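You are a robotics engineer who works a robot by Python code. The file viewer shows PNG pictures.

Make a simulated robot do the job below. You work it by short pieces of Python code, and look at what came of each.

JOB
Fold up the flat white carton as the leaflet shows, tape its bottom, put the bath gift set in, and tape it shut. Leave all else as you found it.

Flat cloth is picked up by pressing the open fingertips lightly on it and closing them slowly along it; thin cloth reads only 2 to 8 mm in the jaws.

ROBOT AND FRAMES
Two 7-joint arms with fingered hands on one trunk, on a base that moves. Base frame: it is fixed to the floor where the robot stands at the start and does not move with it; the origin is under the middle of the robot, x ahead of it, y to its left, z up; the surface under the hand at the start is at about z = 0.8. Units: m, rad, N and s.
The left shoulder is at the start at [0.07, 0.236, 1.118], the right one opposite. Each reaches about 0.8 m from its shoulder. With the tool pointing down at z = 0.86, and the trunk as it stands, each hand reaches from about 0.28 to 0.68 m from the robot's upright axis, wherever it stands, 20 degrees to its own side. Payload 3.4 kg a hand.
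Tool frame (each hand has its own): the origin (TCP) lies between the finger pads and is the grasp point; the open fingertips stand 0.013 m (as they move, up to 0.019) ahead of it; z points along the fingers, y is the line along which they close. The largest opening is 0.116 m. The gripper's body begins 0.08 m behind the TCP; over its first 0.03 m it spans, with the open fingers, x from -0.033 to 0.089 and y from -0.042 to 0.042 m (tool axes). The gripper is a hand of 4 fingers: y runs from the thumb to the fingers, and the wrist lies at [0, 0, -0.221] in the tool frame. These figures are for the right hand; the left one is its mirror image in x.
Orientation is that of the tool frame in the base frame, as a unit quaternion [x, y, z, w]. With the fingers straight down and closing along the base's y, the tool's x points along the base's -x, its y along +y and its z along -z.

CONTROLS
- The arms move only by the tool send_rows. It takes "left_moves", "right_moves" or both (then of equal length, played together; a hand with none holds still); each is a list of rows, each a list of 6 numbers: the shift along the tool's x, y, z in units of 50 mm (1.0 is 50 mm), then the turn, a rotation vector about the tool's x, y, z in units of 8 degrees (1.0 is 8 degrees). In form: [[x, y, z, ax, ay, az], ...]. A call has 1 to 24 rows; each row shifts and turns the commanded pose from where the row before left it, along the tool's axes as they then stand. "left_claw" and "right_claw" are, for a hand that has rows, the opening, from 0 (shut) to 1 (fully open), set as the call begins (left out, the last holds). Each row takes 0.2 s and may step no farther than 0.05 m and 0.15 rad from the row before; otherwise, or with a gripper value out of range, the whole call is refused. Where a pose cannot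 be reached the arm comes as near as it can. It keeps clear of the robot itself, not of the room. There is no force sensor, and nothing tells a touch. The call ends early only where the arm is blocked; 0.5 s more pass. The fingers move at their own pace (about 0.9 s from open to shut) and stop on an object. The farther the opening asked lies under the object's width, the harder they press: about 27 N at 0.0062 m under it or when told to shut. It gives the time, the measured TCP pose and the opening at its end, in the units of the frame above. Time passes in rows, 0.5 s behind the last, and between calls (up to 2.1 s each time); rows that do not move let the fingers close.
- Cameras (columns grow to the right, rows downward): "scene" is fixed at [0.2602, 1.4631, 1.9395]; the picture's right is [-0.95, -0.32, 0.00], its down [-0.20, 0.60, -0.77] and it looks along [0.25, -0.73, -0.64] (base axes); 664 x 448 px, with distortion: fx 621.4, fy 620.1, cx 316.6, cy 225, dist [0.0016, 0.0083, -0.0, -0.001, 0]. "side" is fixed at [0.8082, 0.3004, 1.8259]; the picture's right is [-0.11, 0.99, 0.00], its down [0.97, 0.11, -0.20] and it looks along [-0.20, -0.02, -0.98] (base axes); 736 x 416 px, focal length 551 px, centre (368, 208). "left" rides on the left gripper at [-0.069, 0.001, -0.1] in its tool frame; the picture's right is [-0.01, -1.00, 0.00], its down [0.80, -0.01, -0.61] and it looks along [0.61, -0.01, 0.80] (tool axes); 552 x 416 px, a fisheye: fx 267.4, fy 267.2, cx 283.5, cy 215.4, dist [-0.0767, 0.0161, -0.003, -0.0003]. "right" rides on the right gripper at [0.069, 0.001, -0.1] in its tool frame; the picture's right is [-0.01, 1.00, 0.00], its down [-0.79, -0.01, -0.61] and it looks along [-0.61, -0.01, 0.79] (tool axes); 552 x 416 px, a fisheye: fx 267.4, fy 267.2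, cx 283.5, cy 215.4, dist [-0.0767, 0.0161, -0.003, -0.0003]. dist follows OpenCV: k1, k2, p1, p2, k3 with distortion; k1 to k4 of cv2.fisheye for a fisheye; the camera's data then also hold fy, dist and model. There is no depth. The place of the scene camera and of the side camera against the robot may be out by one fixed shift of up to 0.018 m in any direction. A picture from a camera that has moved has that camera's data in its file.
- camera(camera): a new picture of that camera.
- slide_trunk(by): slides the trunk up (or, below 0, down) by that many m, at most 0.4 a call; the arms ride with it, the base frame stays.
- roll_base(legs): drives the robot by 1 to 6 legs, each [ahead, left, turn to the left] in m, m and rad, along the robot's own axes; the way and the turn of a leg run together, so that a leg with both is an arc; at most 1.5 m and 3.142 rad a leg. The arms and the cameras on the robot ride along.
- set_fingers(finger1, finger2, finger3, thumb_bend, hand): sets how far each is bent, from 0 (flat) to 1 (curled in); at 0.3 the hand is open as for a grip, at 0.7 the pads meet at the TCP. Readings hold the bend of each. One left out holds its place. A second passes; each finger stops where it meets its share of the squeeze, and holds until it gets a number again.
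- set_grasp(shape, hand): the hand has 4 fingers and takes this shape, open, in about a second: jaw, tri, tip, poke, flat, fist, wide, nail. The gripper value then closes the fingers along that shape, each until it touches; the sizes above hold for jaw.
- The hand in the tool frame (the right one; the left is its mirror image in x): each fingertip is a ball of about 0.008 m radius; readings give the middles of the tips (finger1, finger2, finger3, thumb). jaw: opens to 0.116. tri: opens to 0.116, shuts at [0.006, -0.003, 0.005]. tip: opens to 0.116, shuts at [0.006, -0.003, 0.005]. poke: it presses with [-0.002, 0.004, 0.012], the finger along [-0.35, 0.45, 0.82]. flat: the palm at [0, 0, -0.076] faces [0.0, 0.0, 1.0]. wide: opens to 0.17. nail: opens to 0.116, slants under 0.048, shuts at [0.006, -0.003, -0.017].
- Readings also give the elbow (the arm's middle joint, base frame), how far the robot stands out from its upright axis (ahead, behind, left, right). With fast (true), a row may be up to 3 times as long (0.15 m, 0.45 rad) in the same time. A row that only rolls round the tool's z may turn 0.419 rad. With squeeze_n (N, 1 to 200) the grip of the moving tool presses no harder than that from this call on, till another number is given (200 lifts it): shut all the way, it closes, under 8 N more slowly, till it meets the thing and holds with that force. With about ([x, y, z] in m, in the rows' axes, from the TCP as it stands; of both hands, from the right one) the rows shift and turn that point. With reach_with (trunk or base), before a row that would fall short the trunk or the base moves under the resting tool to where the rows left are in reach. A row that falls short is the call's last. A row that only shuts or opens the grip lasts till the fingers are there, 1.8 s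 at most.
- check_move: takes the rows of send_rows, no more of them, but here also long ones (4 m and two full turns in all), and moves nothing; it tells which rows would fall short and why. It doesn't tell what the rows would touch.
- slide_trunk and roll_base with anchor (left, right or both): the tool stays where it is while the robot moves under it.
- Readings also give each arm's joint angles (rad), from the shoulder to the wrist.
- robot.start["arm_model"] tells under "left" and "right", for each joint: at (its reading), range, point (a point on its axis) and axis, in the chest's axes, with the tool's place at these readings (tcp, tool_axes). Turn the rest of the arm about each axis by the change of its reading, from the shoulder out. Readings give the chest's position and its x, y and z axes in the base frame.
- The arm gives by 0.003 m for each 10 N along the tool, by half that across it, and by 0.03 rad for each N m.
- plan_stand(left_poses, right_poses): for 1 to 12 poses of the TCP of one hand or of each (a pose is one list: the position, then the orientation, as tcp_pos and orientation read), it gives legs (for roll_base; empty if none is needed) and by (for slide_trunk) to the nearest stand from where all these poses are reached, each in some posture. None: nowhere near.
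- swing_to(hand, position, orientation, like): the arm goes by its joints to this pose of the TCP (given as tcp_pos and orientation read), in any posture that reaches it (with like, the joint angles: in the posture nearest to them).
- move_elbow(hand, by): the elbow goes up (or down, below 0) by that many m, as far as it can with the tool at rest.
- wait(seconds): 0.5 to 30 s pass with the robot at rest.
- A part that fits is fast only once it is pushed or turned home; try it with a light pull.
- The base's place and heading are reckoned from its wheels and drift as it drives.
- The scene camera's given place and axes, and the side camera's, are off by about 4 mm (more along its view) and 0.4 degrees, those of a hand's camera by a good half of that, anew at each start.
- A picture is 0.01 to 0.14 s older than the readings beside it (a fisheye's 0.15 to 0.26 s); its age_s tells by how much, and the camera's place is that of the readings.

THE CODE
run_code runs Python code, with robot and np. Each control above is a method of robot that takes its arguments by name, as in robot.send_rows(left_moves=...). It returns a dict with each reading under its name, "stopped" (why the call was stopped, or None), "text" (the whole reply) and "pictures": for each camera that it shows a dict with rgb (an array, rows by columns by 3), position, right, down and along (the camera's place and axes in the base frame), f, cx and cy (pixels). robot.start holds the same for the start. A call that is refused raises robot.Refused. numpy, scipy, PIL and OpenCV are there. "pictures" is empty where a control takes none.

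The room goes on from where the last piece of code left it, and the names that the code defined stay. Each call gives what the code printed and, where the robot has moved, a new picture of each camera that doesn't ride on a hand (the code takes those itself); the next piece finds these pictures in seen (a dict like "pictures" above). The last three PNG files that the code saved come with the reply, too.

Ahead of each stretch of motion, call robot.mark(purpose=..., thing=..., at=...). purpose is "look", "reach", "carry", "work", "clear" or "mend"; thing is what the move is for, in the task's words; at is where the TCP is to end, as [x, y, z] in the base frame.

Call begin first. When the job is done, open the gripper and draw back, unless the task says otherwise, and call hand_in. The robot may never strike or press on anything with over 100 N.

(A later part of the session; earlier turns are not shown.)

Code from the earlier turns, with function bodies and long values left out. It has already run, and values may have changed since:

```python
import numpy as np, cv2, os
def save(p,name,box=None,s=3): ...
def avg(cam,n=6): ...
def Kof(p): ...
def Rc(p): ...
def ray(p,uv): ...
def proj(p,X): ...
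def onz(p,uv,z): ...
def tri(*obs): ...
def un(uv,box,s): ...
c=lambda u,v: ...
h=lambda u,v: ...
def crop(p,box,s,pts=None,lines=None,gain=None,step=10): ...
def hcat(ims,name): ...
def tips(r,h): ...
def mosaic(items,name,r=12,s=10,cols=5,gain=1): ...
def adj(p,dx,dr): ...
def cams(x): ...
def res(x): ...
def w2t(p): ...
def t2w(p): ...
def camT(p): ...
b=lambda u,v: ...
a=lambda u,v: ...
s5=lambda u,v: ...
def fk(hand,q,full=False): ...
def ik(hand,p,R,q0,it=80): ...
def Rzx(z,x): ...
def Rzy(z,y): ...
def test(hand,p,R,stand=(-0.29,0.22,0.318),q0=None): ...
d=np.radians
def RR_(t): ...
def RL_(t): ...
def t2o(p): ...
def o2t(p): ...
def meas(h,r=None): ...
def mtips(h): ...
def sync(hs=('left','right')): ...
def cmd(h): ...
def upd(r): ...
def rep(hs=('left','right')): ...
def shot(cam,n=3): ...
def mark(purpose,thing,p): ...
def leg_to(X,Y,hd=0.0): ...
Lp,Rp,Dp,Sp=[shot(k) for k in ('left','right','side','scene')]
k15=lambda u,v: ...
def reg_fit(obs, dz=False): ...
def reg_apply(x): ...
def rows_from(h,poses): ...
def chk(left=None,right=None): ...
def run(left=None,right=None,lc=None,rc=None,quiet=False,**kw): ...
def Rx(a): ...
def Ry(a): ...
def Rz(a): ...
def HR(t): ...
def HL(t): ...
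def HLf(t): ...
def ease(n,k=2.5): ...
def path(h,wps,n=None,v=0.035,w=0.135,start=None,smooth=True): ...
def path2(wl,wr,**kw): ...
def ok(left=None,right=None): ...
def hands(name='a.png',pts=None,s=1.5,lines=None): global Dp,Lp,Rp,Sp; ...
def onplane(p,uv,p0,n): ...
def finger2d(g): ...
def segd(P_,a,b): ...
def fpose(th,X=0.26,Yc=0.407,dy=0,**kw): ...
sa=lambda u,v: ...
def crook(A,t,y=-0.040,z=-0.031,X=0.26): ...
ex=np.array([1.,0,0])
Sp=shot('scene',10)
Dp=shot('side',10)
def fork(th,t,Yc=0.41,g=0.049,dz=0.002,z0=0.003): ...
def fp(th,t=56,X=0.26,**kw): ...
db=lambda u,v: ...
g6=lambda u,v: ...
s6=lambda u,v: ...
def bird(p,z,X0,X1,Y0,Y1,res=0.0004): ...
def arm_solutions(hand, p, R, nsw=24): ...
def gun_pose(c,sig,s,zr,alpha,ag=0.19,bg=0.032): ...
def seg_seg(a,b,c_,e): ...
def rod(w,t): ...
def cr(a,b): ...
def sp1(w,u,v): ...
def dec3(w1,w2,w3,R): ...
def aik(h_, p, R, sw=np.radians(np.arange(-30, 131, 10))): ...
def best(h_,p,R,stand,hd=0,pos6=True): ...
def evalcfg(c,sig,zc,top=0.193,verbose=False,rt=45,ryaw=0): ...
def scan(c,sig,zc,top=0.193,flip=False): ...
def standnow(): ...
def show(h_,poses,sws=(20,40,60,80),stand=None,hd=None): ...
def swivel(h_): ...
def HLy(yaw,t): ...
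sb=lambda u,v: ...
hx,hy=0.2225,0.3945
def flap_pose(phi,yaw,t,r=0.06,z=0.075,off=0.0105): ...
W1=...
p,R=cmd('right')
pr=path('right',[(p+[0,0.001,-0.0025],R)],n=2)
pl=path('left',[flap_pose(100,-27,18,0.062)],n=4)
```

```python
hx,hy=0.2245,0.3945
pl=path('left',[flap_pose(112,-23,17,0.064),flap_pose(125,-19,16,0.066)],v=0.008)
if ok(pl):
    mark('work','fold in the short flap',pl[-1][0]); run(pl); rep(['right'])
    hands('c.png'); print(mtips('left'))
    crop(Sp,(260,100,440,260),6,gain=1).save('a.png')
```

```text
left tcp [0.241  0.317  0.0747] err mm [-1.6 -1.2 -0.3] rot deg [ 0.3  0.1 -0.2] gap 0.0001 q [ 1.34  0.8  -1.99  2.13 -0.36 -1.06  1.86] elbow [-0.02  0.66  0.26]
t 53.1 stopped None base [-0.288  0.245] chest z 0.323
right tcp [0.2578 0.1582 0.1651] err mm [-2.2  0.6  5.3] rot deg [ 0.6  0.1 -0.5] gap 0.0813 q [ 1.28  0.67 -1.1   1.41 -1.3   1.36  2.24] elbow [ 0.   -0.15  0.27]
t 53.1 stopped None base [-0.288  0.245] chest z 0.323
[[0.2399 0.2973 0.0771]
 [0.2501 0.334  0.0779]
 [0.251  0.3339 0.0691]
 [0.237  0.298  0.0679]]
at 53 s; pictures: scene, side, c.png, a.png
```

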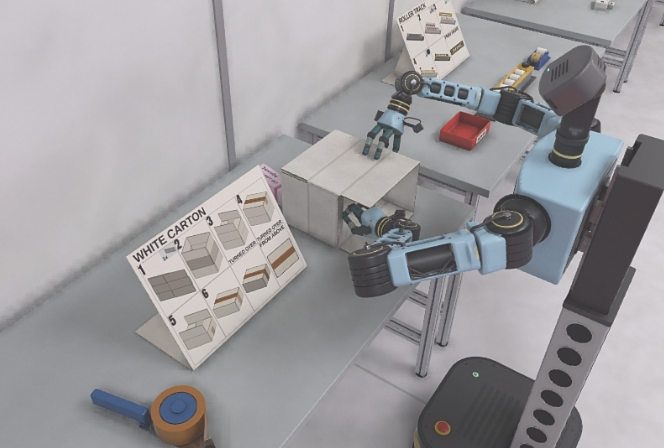

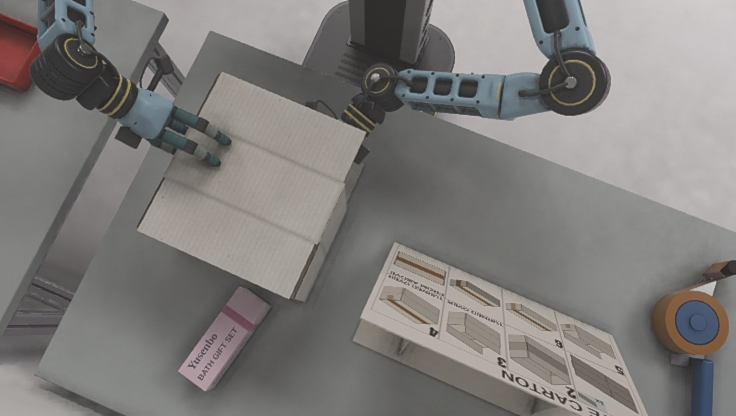

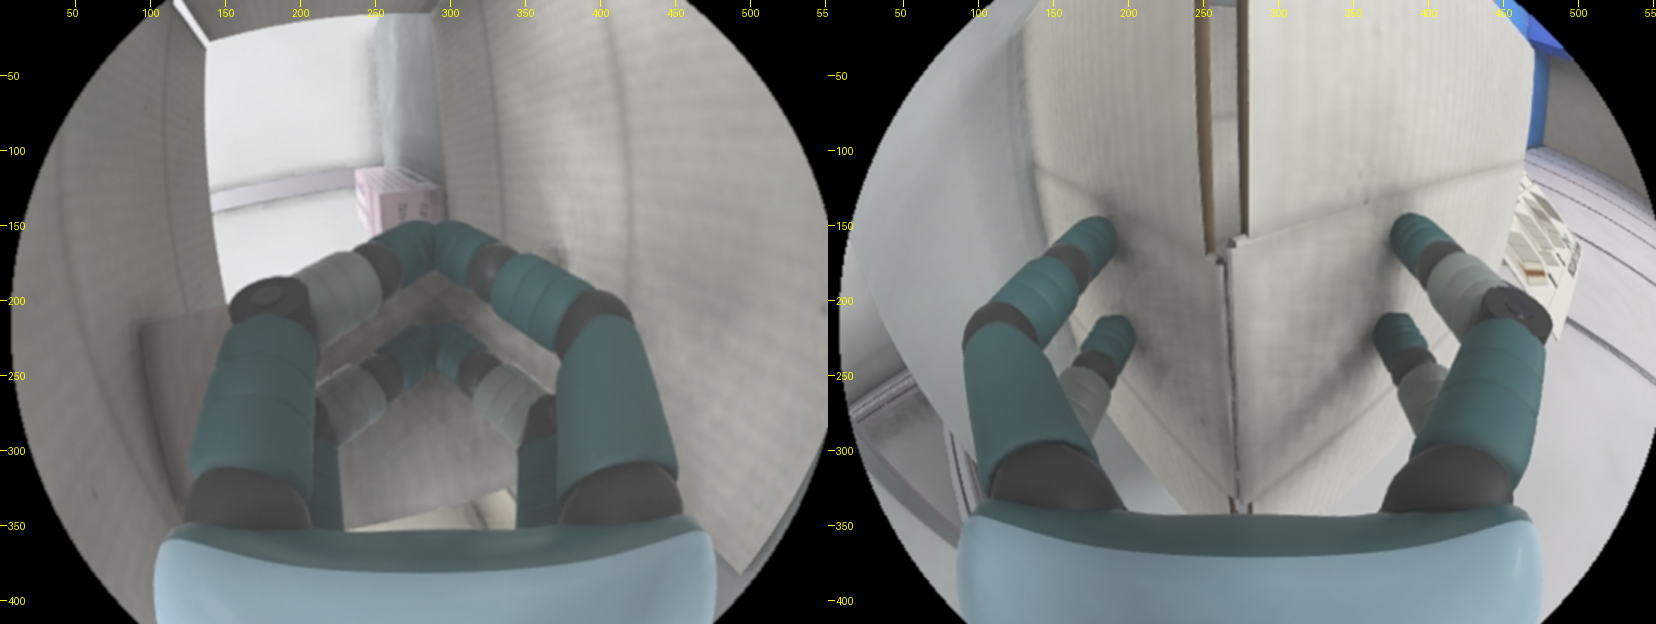

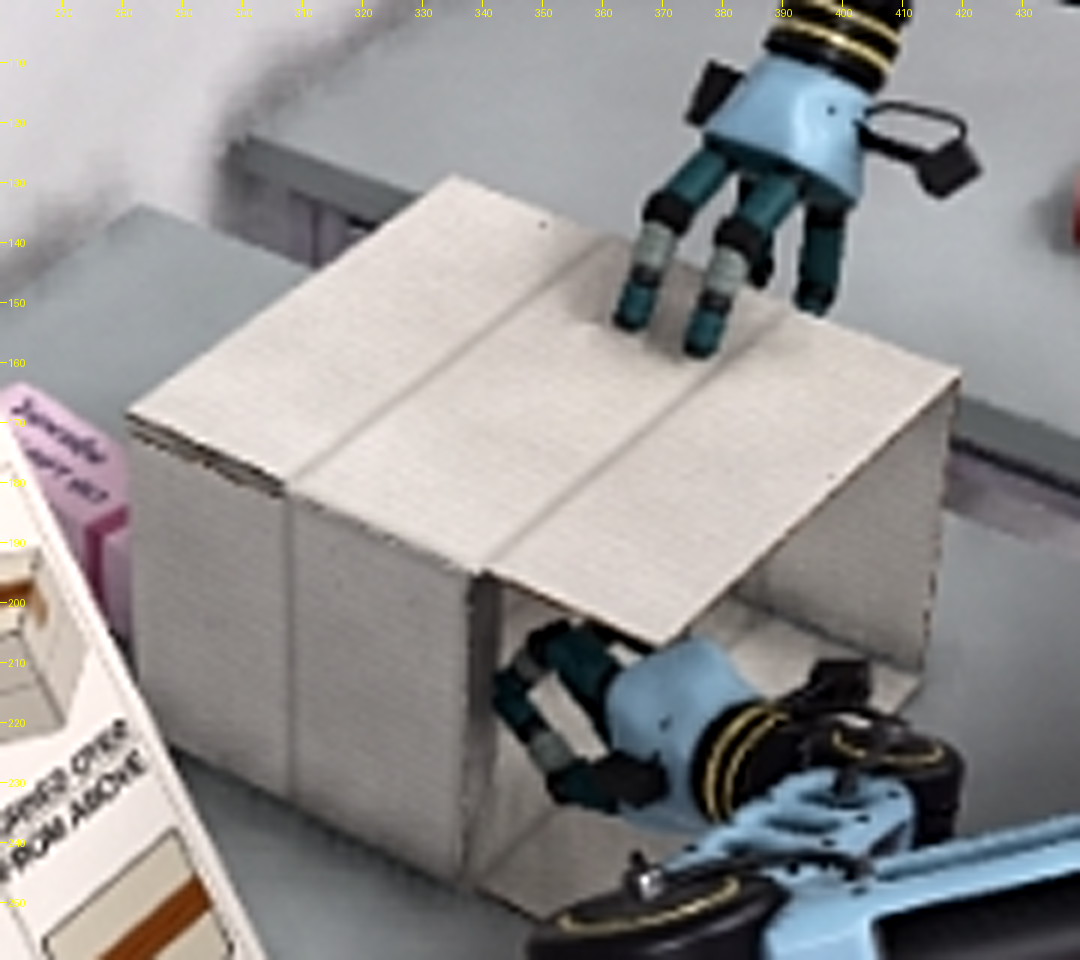

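```python
hx,hy=0.231,0.392
pl=path('left',[flap_pose(133,-18,16,0.066),flap_pose(145,-15,16,0.066)],v=0.008)
if ok(pl):
    mark('work','fold in the short flap',pl[-1][0]); run(pl); rep(['right'])
    hands('c.png'); crop(Sp,(260,100,440,260),5,gain=1).save('a.png')
    pl=path('left',[flap_pose(115,-22,17,0.066),flap_pose(85,-30,18,0.062),(np.array([0.15,0.345,0.08]),HLy(-42,20)),(np.array([0.115,0.375,0.085]),HLy(-52,20))],v=0.022,w=0.08)
    if ok(pl):
        mark('clear','short flap',pl[-1][0]); run(pl)
        hands('b.png')
```

```text
left tcp [0.2682 0.3266 0.0745] err mm [-0.9 -2.  -0.5] rot deg [-0.   0.  -0.2] gap 0.0001 q [ 1.35  0.77 -1.97  2.04 -0.32 -1.07  1.88] elbow [-0.01  0.65  0.27]
t 54.9 stopped None base [-0.288  0.245] chest z 0.324
right tcp [0.2578 0.1583 0.1654] err mm [-2.2  0.7  5.6] rot deg [ 0.4  0.2 -0.4] gap 0.0806 q [ 1.28  0.67 -1.1   1.41 -1.3   1.36  2.24] elbow [ 0.   -0.14  0.27]
t 54.9 stopped None base [-0.288  0.245] chest z 0.324
left tcp [0.1139 0.3758 0.0841] err mm [-1.1  0.8 -0.9] rot deg [-0.2  0.1  0.2] gap 0.0001 q [ 1.27  1.51 -1.96  2.38 -1.31 -0.12  2.37] elbow [-0.18  0.75  0.3 ]
t 57.7 stopped None base [-0.288  0.245] chest z 0.326
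at 58 s; pictures: scene, side, c.png, a.png, b.png
```

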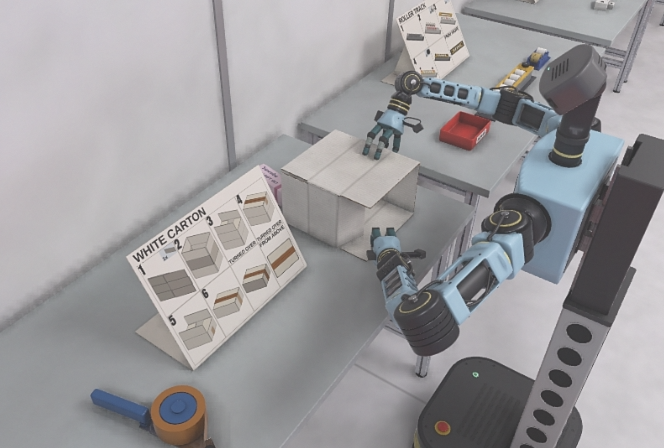

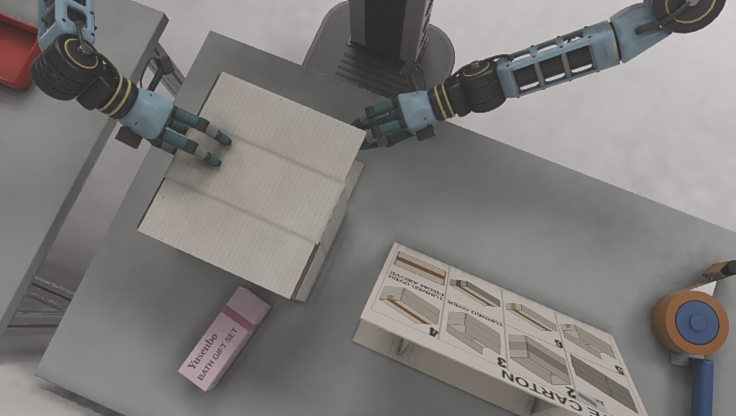

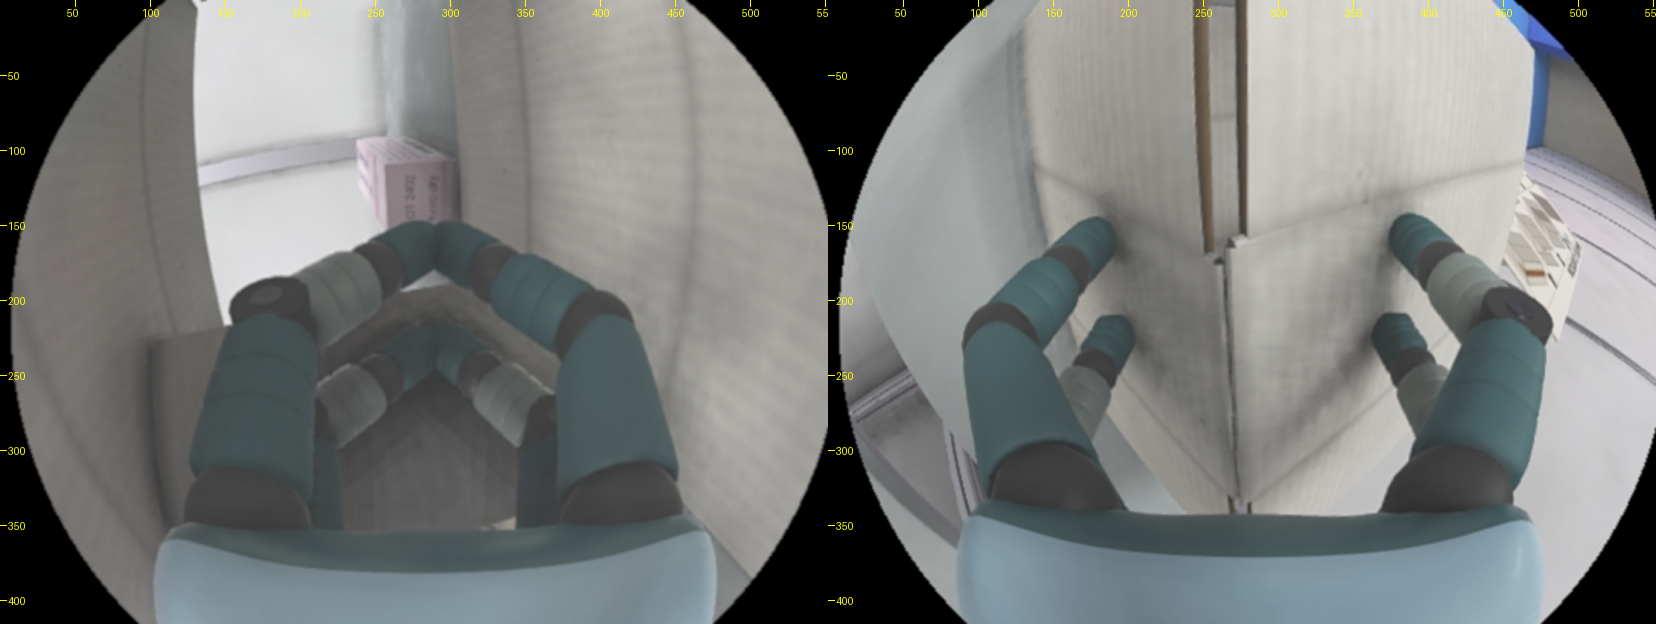

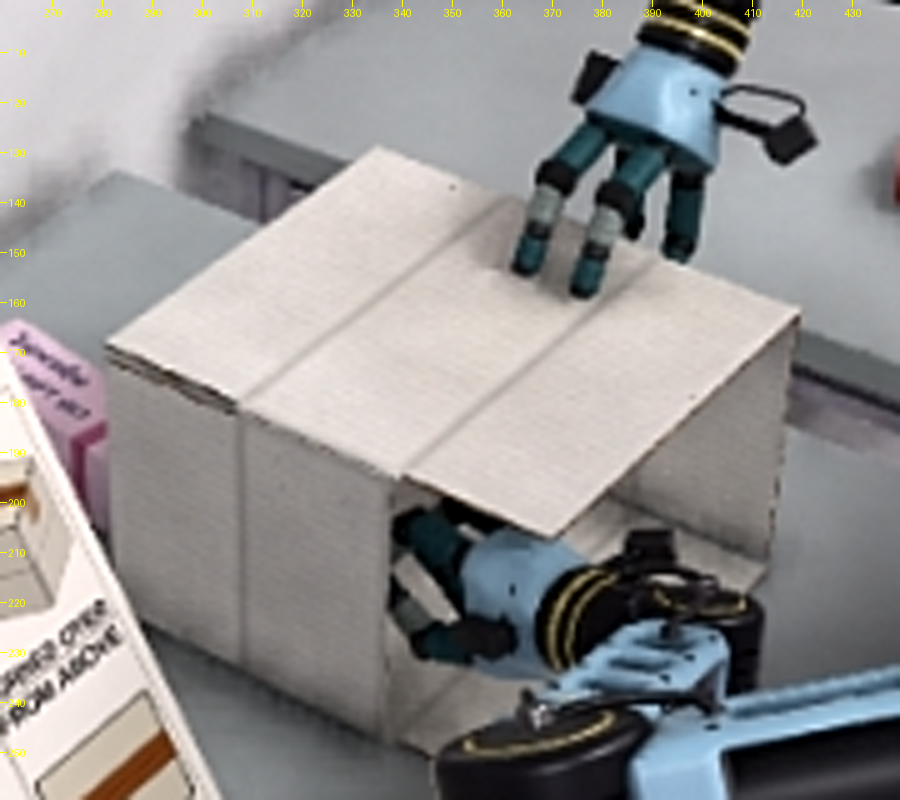

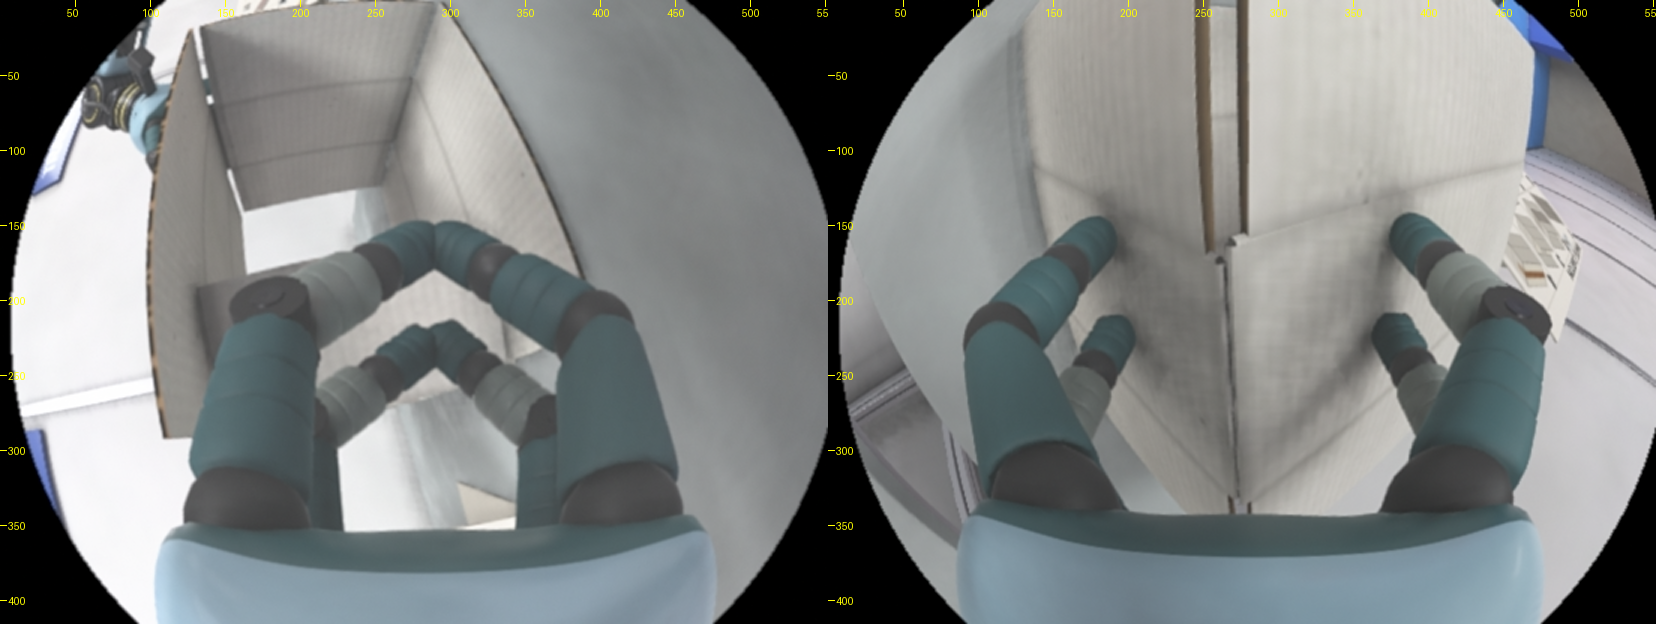

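```python
hands('c.png')
print('flap top corner',onz(Lp,k15(197,288),0.179))
crop(Sp,(260,100,440,270),6,gain=1).save('a.png')
crop(Dp,(90,45,420,315),3.5,gain=1,step=20).save('b.png')
```

```text
flap top corner [0.195  0.3182 0.179 ]
at 58 s; pictures: c.png, a.png, b.png
```

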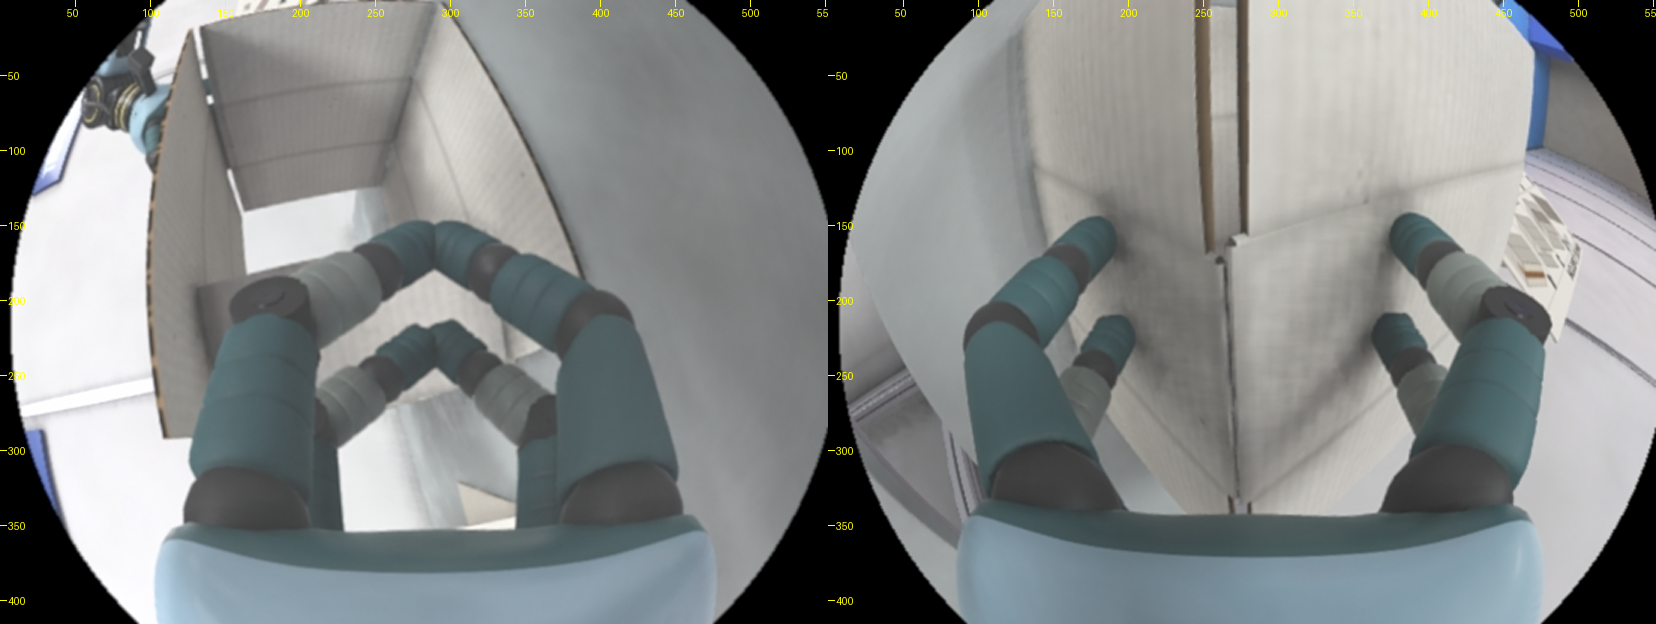

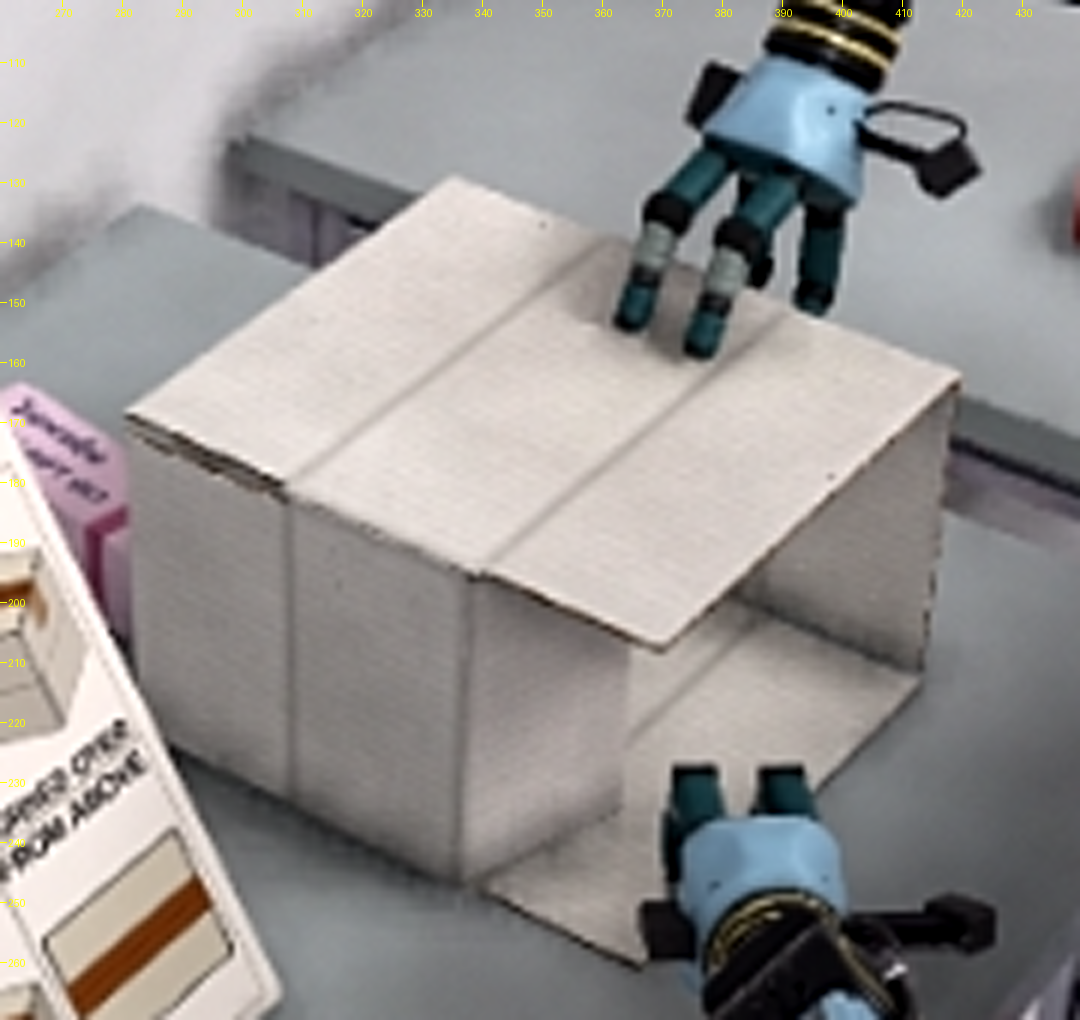

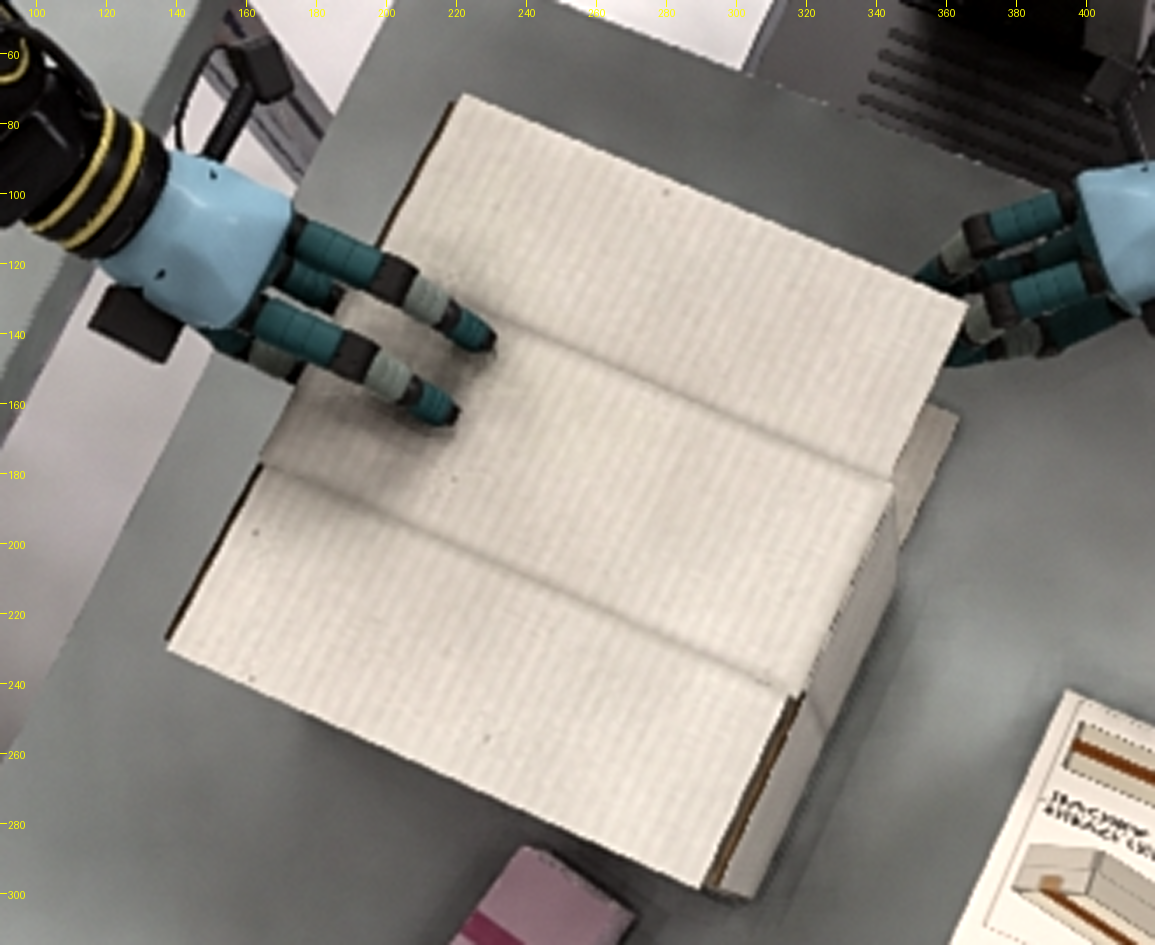

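```python
hx,hy=0.231,0.392
pl=path('left',[flap_pose(62,-40,19,0.056),flap_pose(95,-28,18,0.062),flap_pose(130,-16,16,0.068),flap_pose(155,-5,15,0.07),flap_pose(168,0,15,0.07)],v=0.018,w=0.07)
pl+=[pl[-1]]*3
if ok(pl):
    mark('work','fold in the short flap',pl[-1][0]); run(pl); rep(['right'])
    hands('c.png'); crop(Sp,(260,100,440,260),5,gain=1).save('a.png')
```

```text
left tcp [0.2911 0.3479 0.0745] err mm [-1.1 -0.2 -0.5] rot deg [ 0.2 -0.1  0.1] gap 0.0001 q [ 1.29  0.64 -1.89  1.93 -0.21 -1.33  1.88] elbow [0.   0.62 0.25]
t 61.9 stopped None base [-0.288  0.245] chest z 0.323
right tcp [0.2579 0.1561 0.1646] err mm [-2.1 -1.5  4.8] rot deg [ 0.6 -0.1 -0.3] gap 0.079 q [ 1.28  0.67 -1.1   1.41 -1.3   1.36  2.24] elbow [ 0.   -0.14  0.27]
t 61.9 stopped None base [-0.288  0.245] chest z 0.323
at 62 s; pictures: scene, side, c.png, a.png
```

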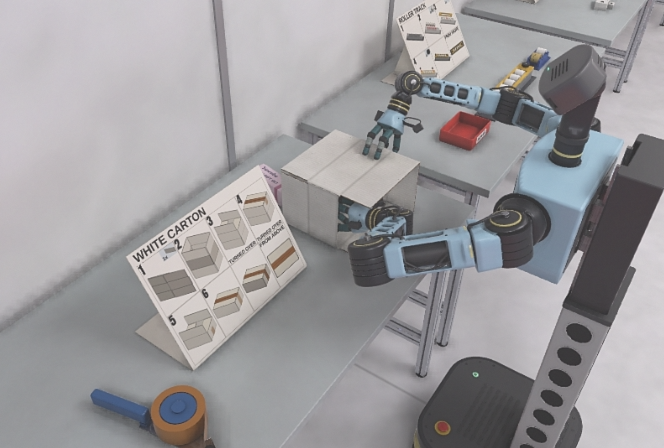

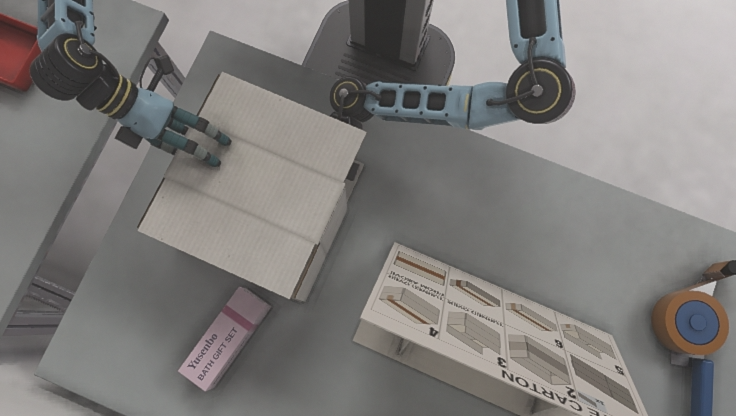

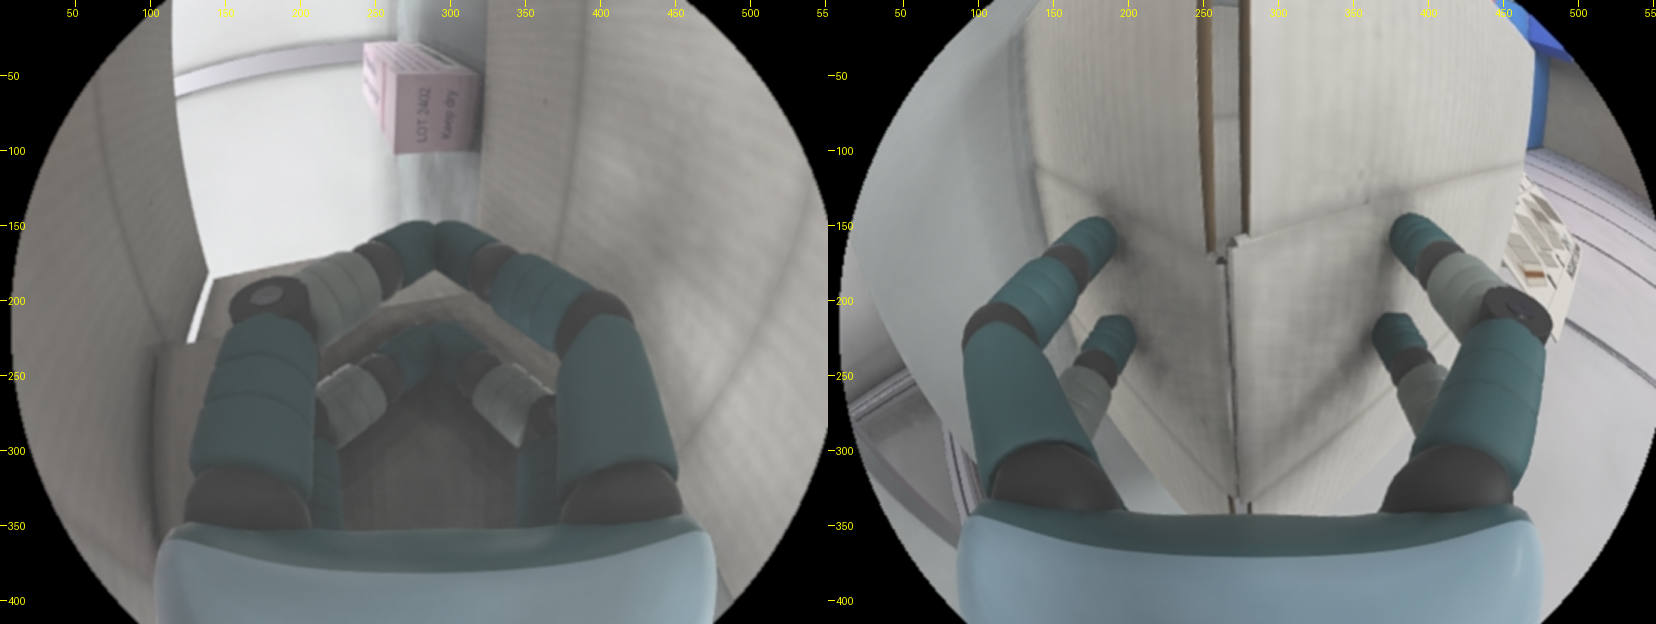

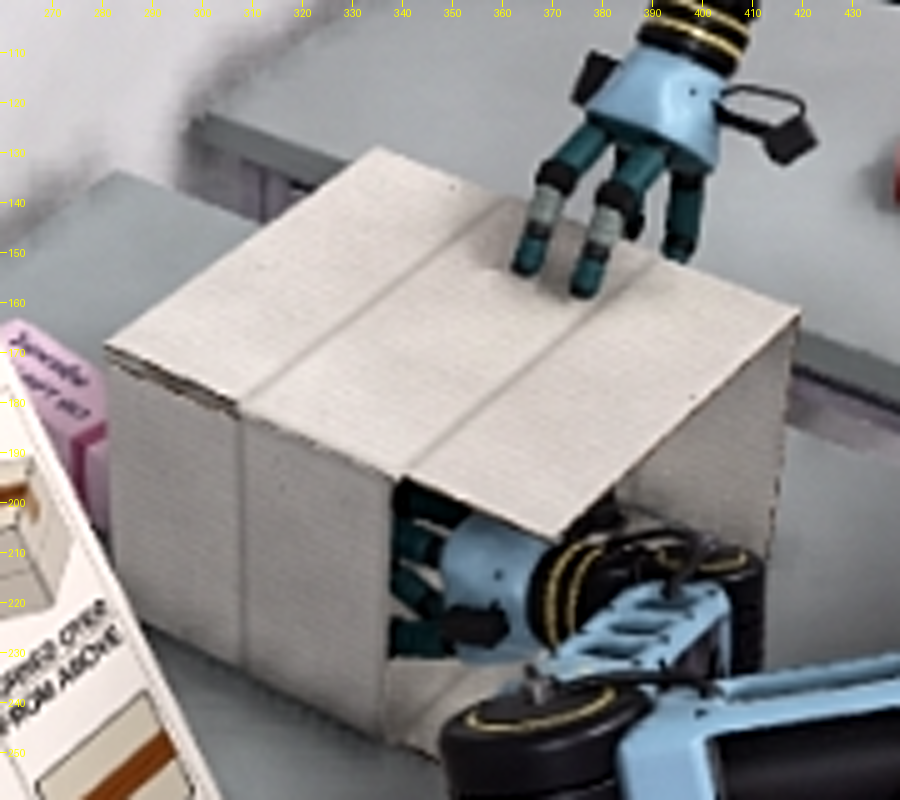

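```python
pl=path('left',[flap_pose(140,-12,16,0.068),flap_pose(110,-23,17,0.066),flap_pose(80,-32,18,0.062),(np.array([0.15,0.36,0.085]),HLy(-47,20)),(np.array([0.135,0.42,0.09]),HLy(-62,20))],v=0.025,w=0.09)
if ok(pl):
    mark('clear','short flap',pl[-1][0]); run(pl)
    hands('c.png'); crop(Sp,(260,100,440,270),6,gain=1).save('a.png')
```

```text
left tcp [0.1343 0.421  0.0893] err mm [-0.7  1.  -0.7] rot deg [ 0.1 -0.1 -0. ] gap 0.0001 q [ 0.14  1.54 -0.68  2.15 -0.23  0.39  1.3 ] elbow [-0.19  0.75  0.3 ]
t 66.1 stopped None base [-0.288  0.245] chest z 0.322
at 66 s; pictures: scene, side, c.png, a.png
```

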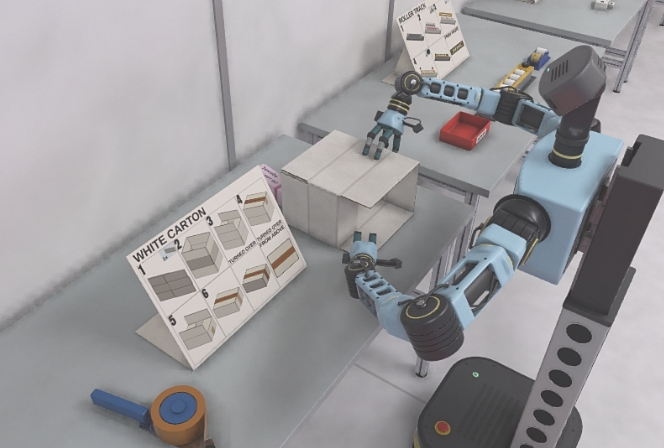

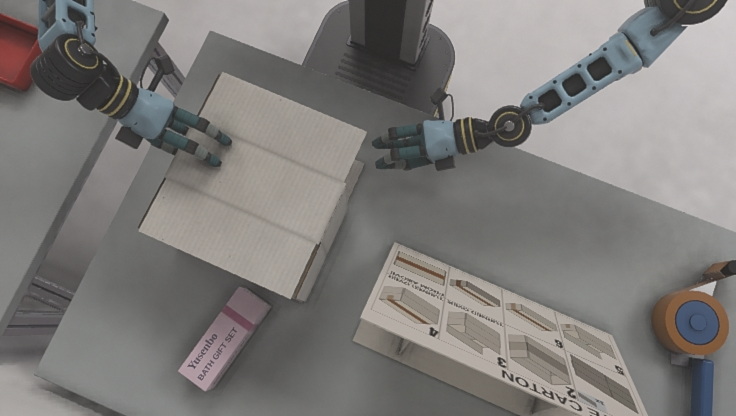

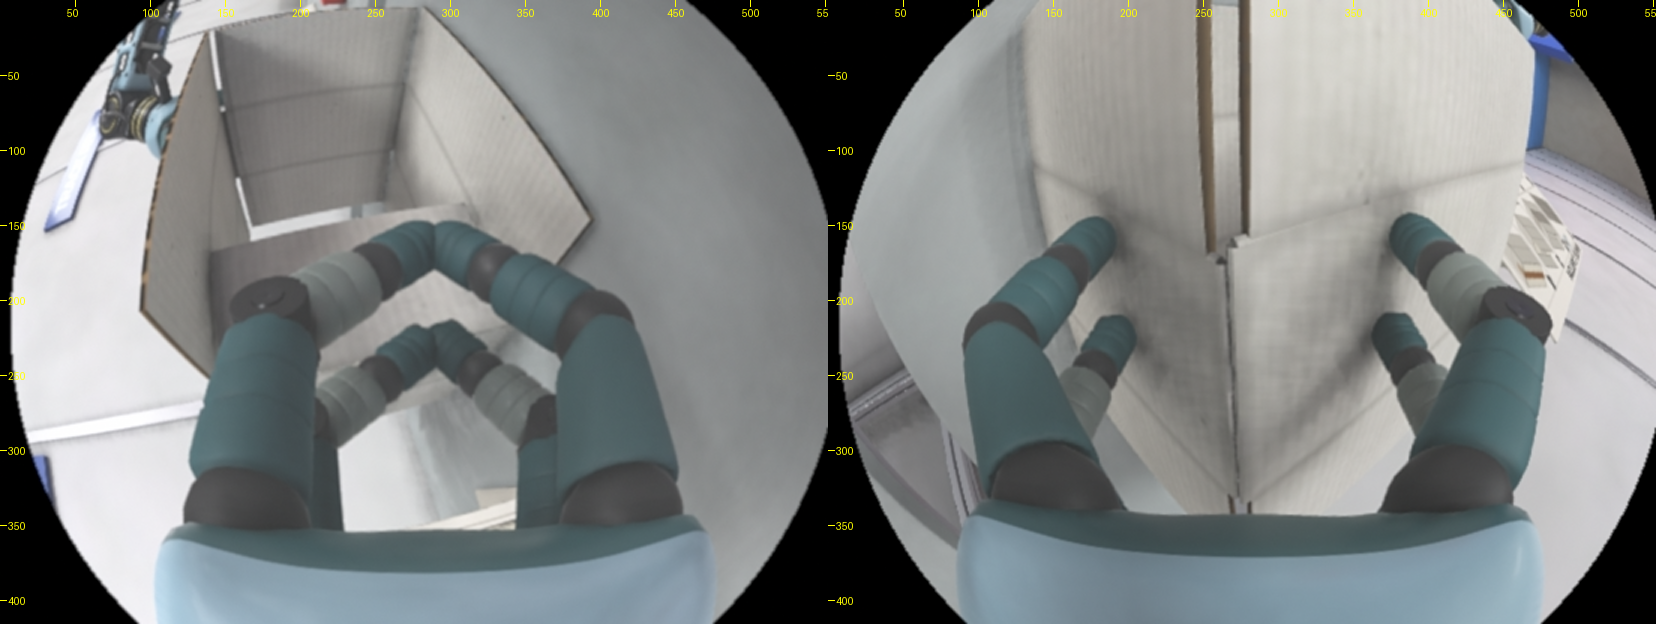

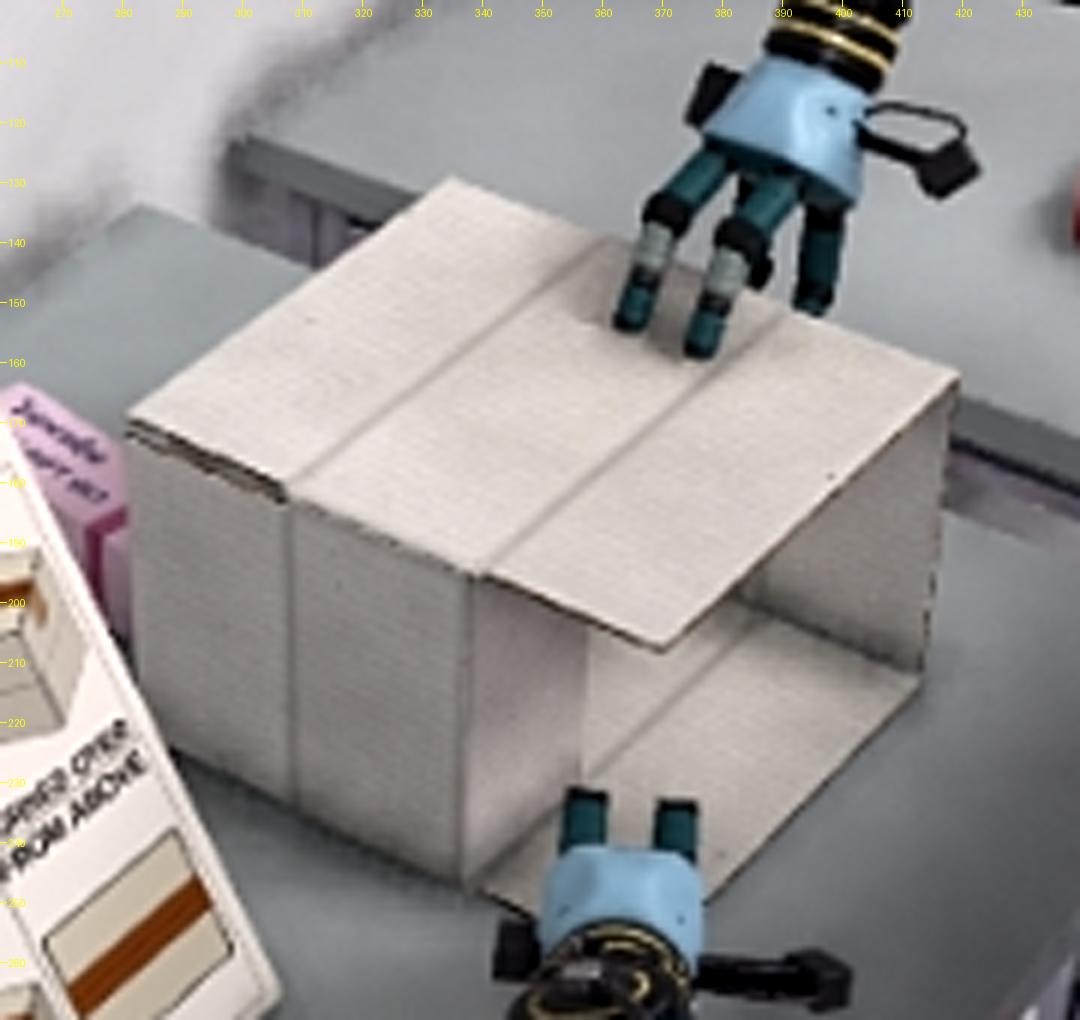

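```python
crop(Dp,(90,45,420,315),3.5,gain=1,step=20).save('b.png')
cs={n:onz(Dp,db(*uv),0.186) for n,uv in dict(nr=(464,94),nl=(966,302),fl=(702,888),fr=(166,650),cl1=(893,484),cl2=(802,694),cr2=(260,463)).items()}
for n in cs: print(n,cs[n])
cen=(cs['nr']+cs['nl']+cs['fl']+cs['fr'])/4; v=(cs['nl']+cs['fl']-cs['nr']-cs['fr'])/2; byaw=-np.degrees(np.arctan2(v[0],v[1])); print(cen,byaw,np.linalg.norm(v),np.linalg.norm(cs['nl']-cs['fl']))
def pad(side,gap,yo=25,xo=-0.004,half=0.1315):
    # pose in the lying tube's frame (origin at its middle); side +1 left hand, -1 right hand
    R=Rz(side*yo)@(HL(0) if side>0 else HR(0))
    tip=R@np.array([0.019*side,0,0.005]); c_=np.array([xo,side*(half+0.008+gap),0])
    return c_-tip,R
def inbox(pose,c_,M): return np.array(c_)+M@pose[0],M@pose[1]
C0=np.array([cen[0],cen[1],0.093]); M0=Rz(byaw)
seq=[(C0,M0),(C0+[-0.02,-0.01,0.04],M0@Ry(8)),(C0+[-0.05,-0.03,0.088],Rz(-5)@Ry(35)),(C0+[-0.075,-0.06,0.088],Rz(-8)@Ry(65)),(np.array([0.19,0.19,0.155]),Rz(-10)@Ry(90))]
print(Ry(90)@[-1,0,0])
for h_,sd in (('left',1),('right',-1)):
    print(h_); show(h_,[inbox(pad(sd,0),*s) for s in seq],(60,75,90))
```

```text
nr [0.132  0.1404 0.186 ]
nl [0.1373 0.393  0.186 ]
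fl [0.4214 0.3886 0.186 ]
fr [0.4163 0.1316 0.186 ]
cl1 [0.2278 0.3953 0.186 ]
cl2 [0.3291 0.3951 0.186 ]
cr2 [0.3255 0.1319 0.186 ]
[0.2768 0.2634 0.186 ] -1.1617898418246582 0.2548800221288539 0.28414490117496133
[-0.  0.  1.]
left
[0.256 0.4   0.093] 60:(1.5|2.5 -0.9 -1.7) 60:(1.5|-0.6 0.9 1.4) 75:(1.5|2.9 -0.8 -1.9) 75:(1.5|-0.3 0.8 1.2) 90:(1.5|0.1 0.8 1.0)
[0.236 0.39  0.136] 60:(1.7|2.4 -0.8 -1.3) 60:(1.7|-0.8 0.8 1.8) 75:(1.7|2.7 -0.7 -1.6) 75:(1.7|-0.4 0.7 1.6) 90:(1.7|-0.0 0.6 1.3)
[0.22  0.371 0.194] 60:(1.8|2.1 -0.9 -0.5) 60:(1.8|-1.0 0.9 2.7) 75:(1.8|2.4 -0.8 -0.7) 75:(1.8|-0.7 0.8 2.5) 90:(1.8|2.8 -0.7 -0.9) 90:(1.8|-0.4 0.7 2.2)
[0.211 0.339 0.202] 60:(1.7|2.1 -1.2 0.1) 75:(1.7|2.3 -1.0 -0.1) 90:(1.7|2.6 -0.9 -0.2) 90:(1.7|-0.5 0.9 2.9)
[0.214 0.324 0.178] 60:(1.4|2.1 -1.4 0.3) 60:(1.4|-1.0 1.4 -2.8) 75:(1.4|2.4 -1.3 0.2) 75:(1.4|-0.8 1.3 -2.9) 90:(1.4|2.6 -1.2 0.1)
right
[0.251 0.128 0.093] 60:(1.6|2.5 -0.7 -1.7) 60:(1.6|-0.6 0.7 1.4) 75:(1.6|-0.2 0.6 1.2) 90:(1.6|0.2 0.6 0.9)
[0.231 0.118 0.136] 60:(1.8|2.3 -0.7 -1.3) 60:(1.8|-0.8 0.7 1.9) 75:(1.8|2.7 -0.6 -1.6) 75:(1.8|-0.4 0.6 1.6) 90:(1.8|0.1 0.5 1.2)
[0.196 0.1   0.194] 60:(2.0|2.0 -0.8 -0.3) 60:(2.0|-1.2 0.8 2.8) 75:(2.0|2.2 -0.6 -0.5) 75:(2.0|-0.9 0.6 2.7) 90:(2.0|2.7 -0.5 -0.8) 90:(2.0|-0.5 0.5 2.4)
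[0.173 0.07  0.202] 60:(2.0|2.0 -1.1 0.2) 60:(2.0|-1.1 1.1 -2.9) 75:(2.0|2.2 -0.9 0.1) 90:(2.0|2.5 -0.7 -0.1)
[0.166 0.056 0.178] 60:(1.9|2.1 -1.2 0.5) 60:(1.9|-1.1 1.2 -2.6) 75:(1.9|2.3 -1.1 0.4) 75:(1.9|-0.8 1.1 -2.7) 90:(1.9|2.6 -0.9 0.2) 90:(1.9|-0.6 0.9 -2.9)
at 66 s; pictures: b.png
```

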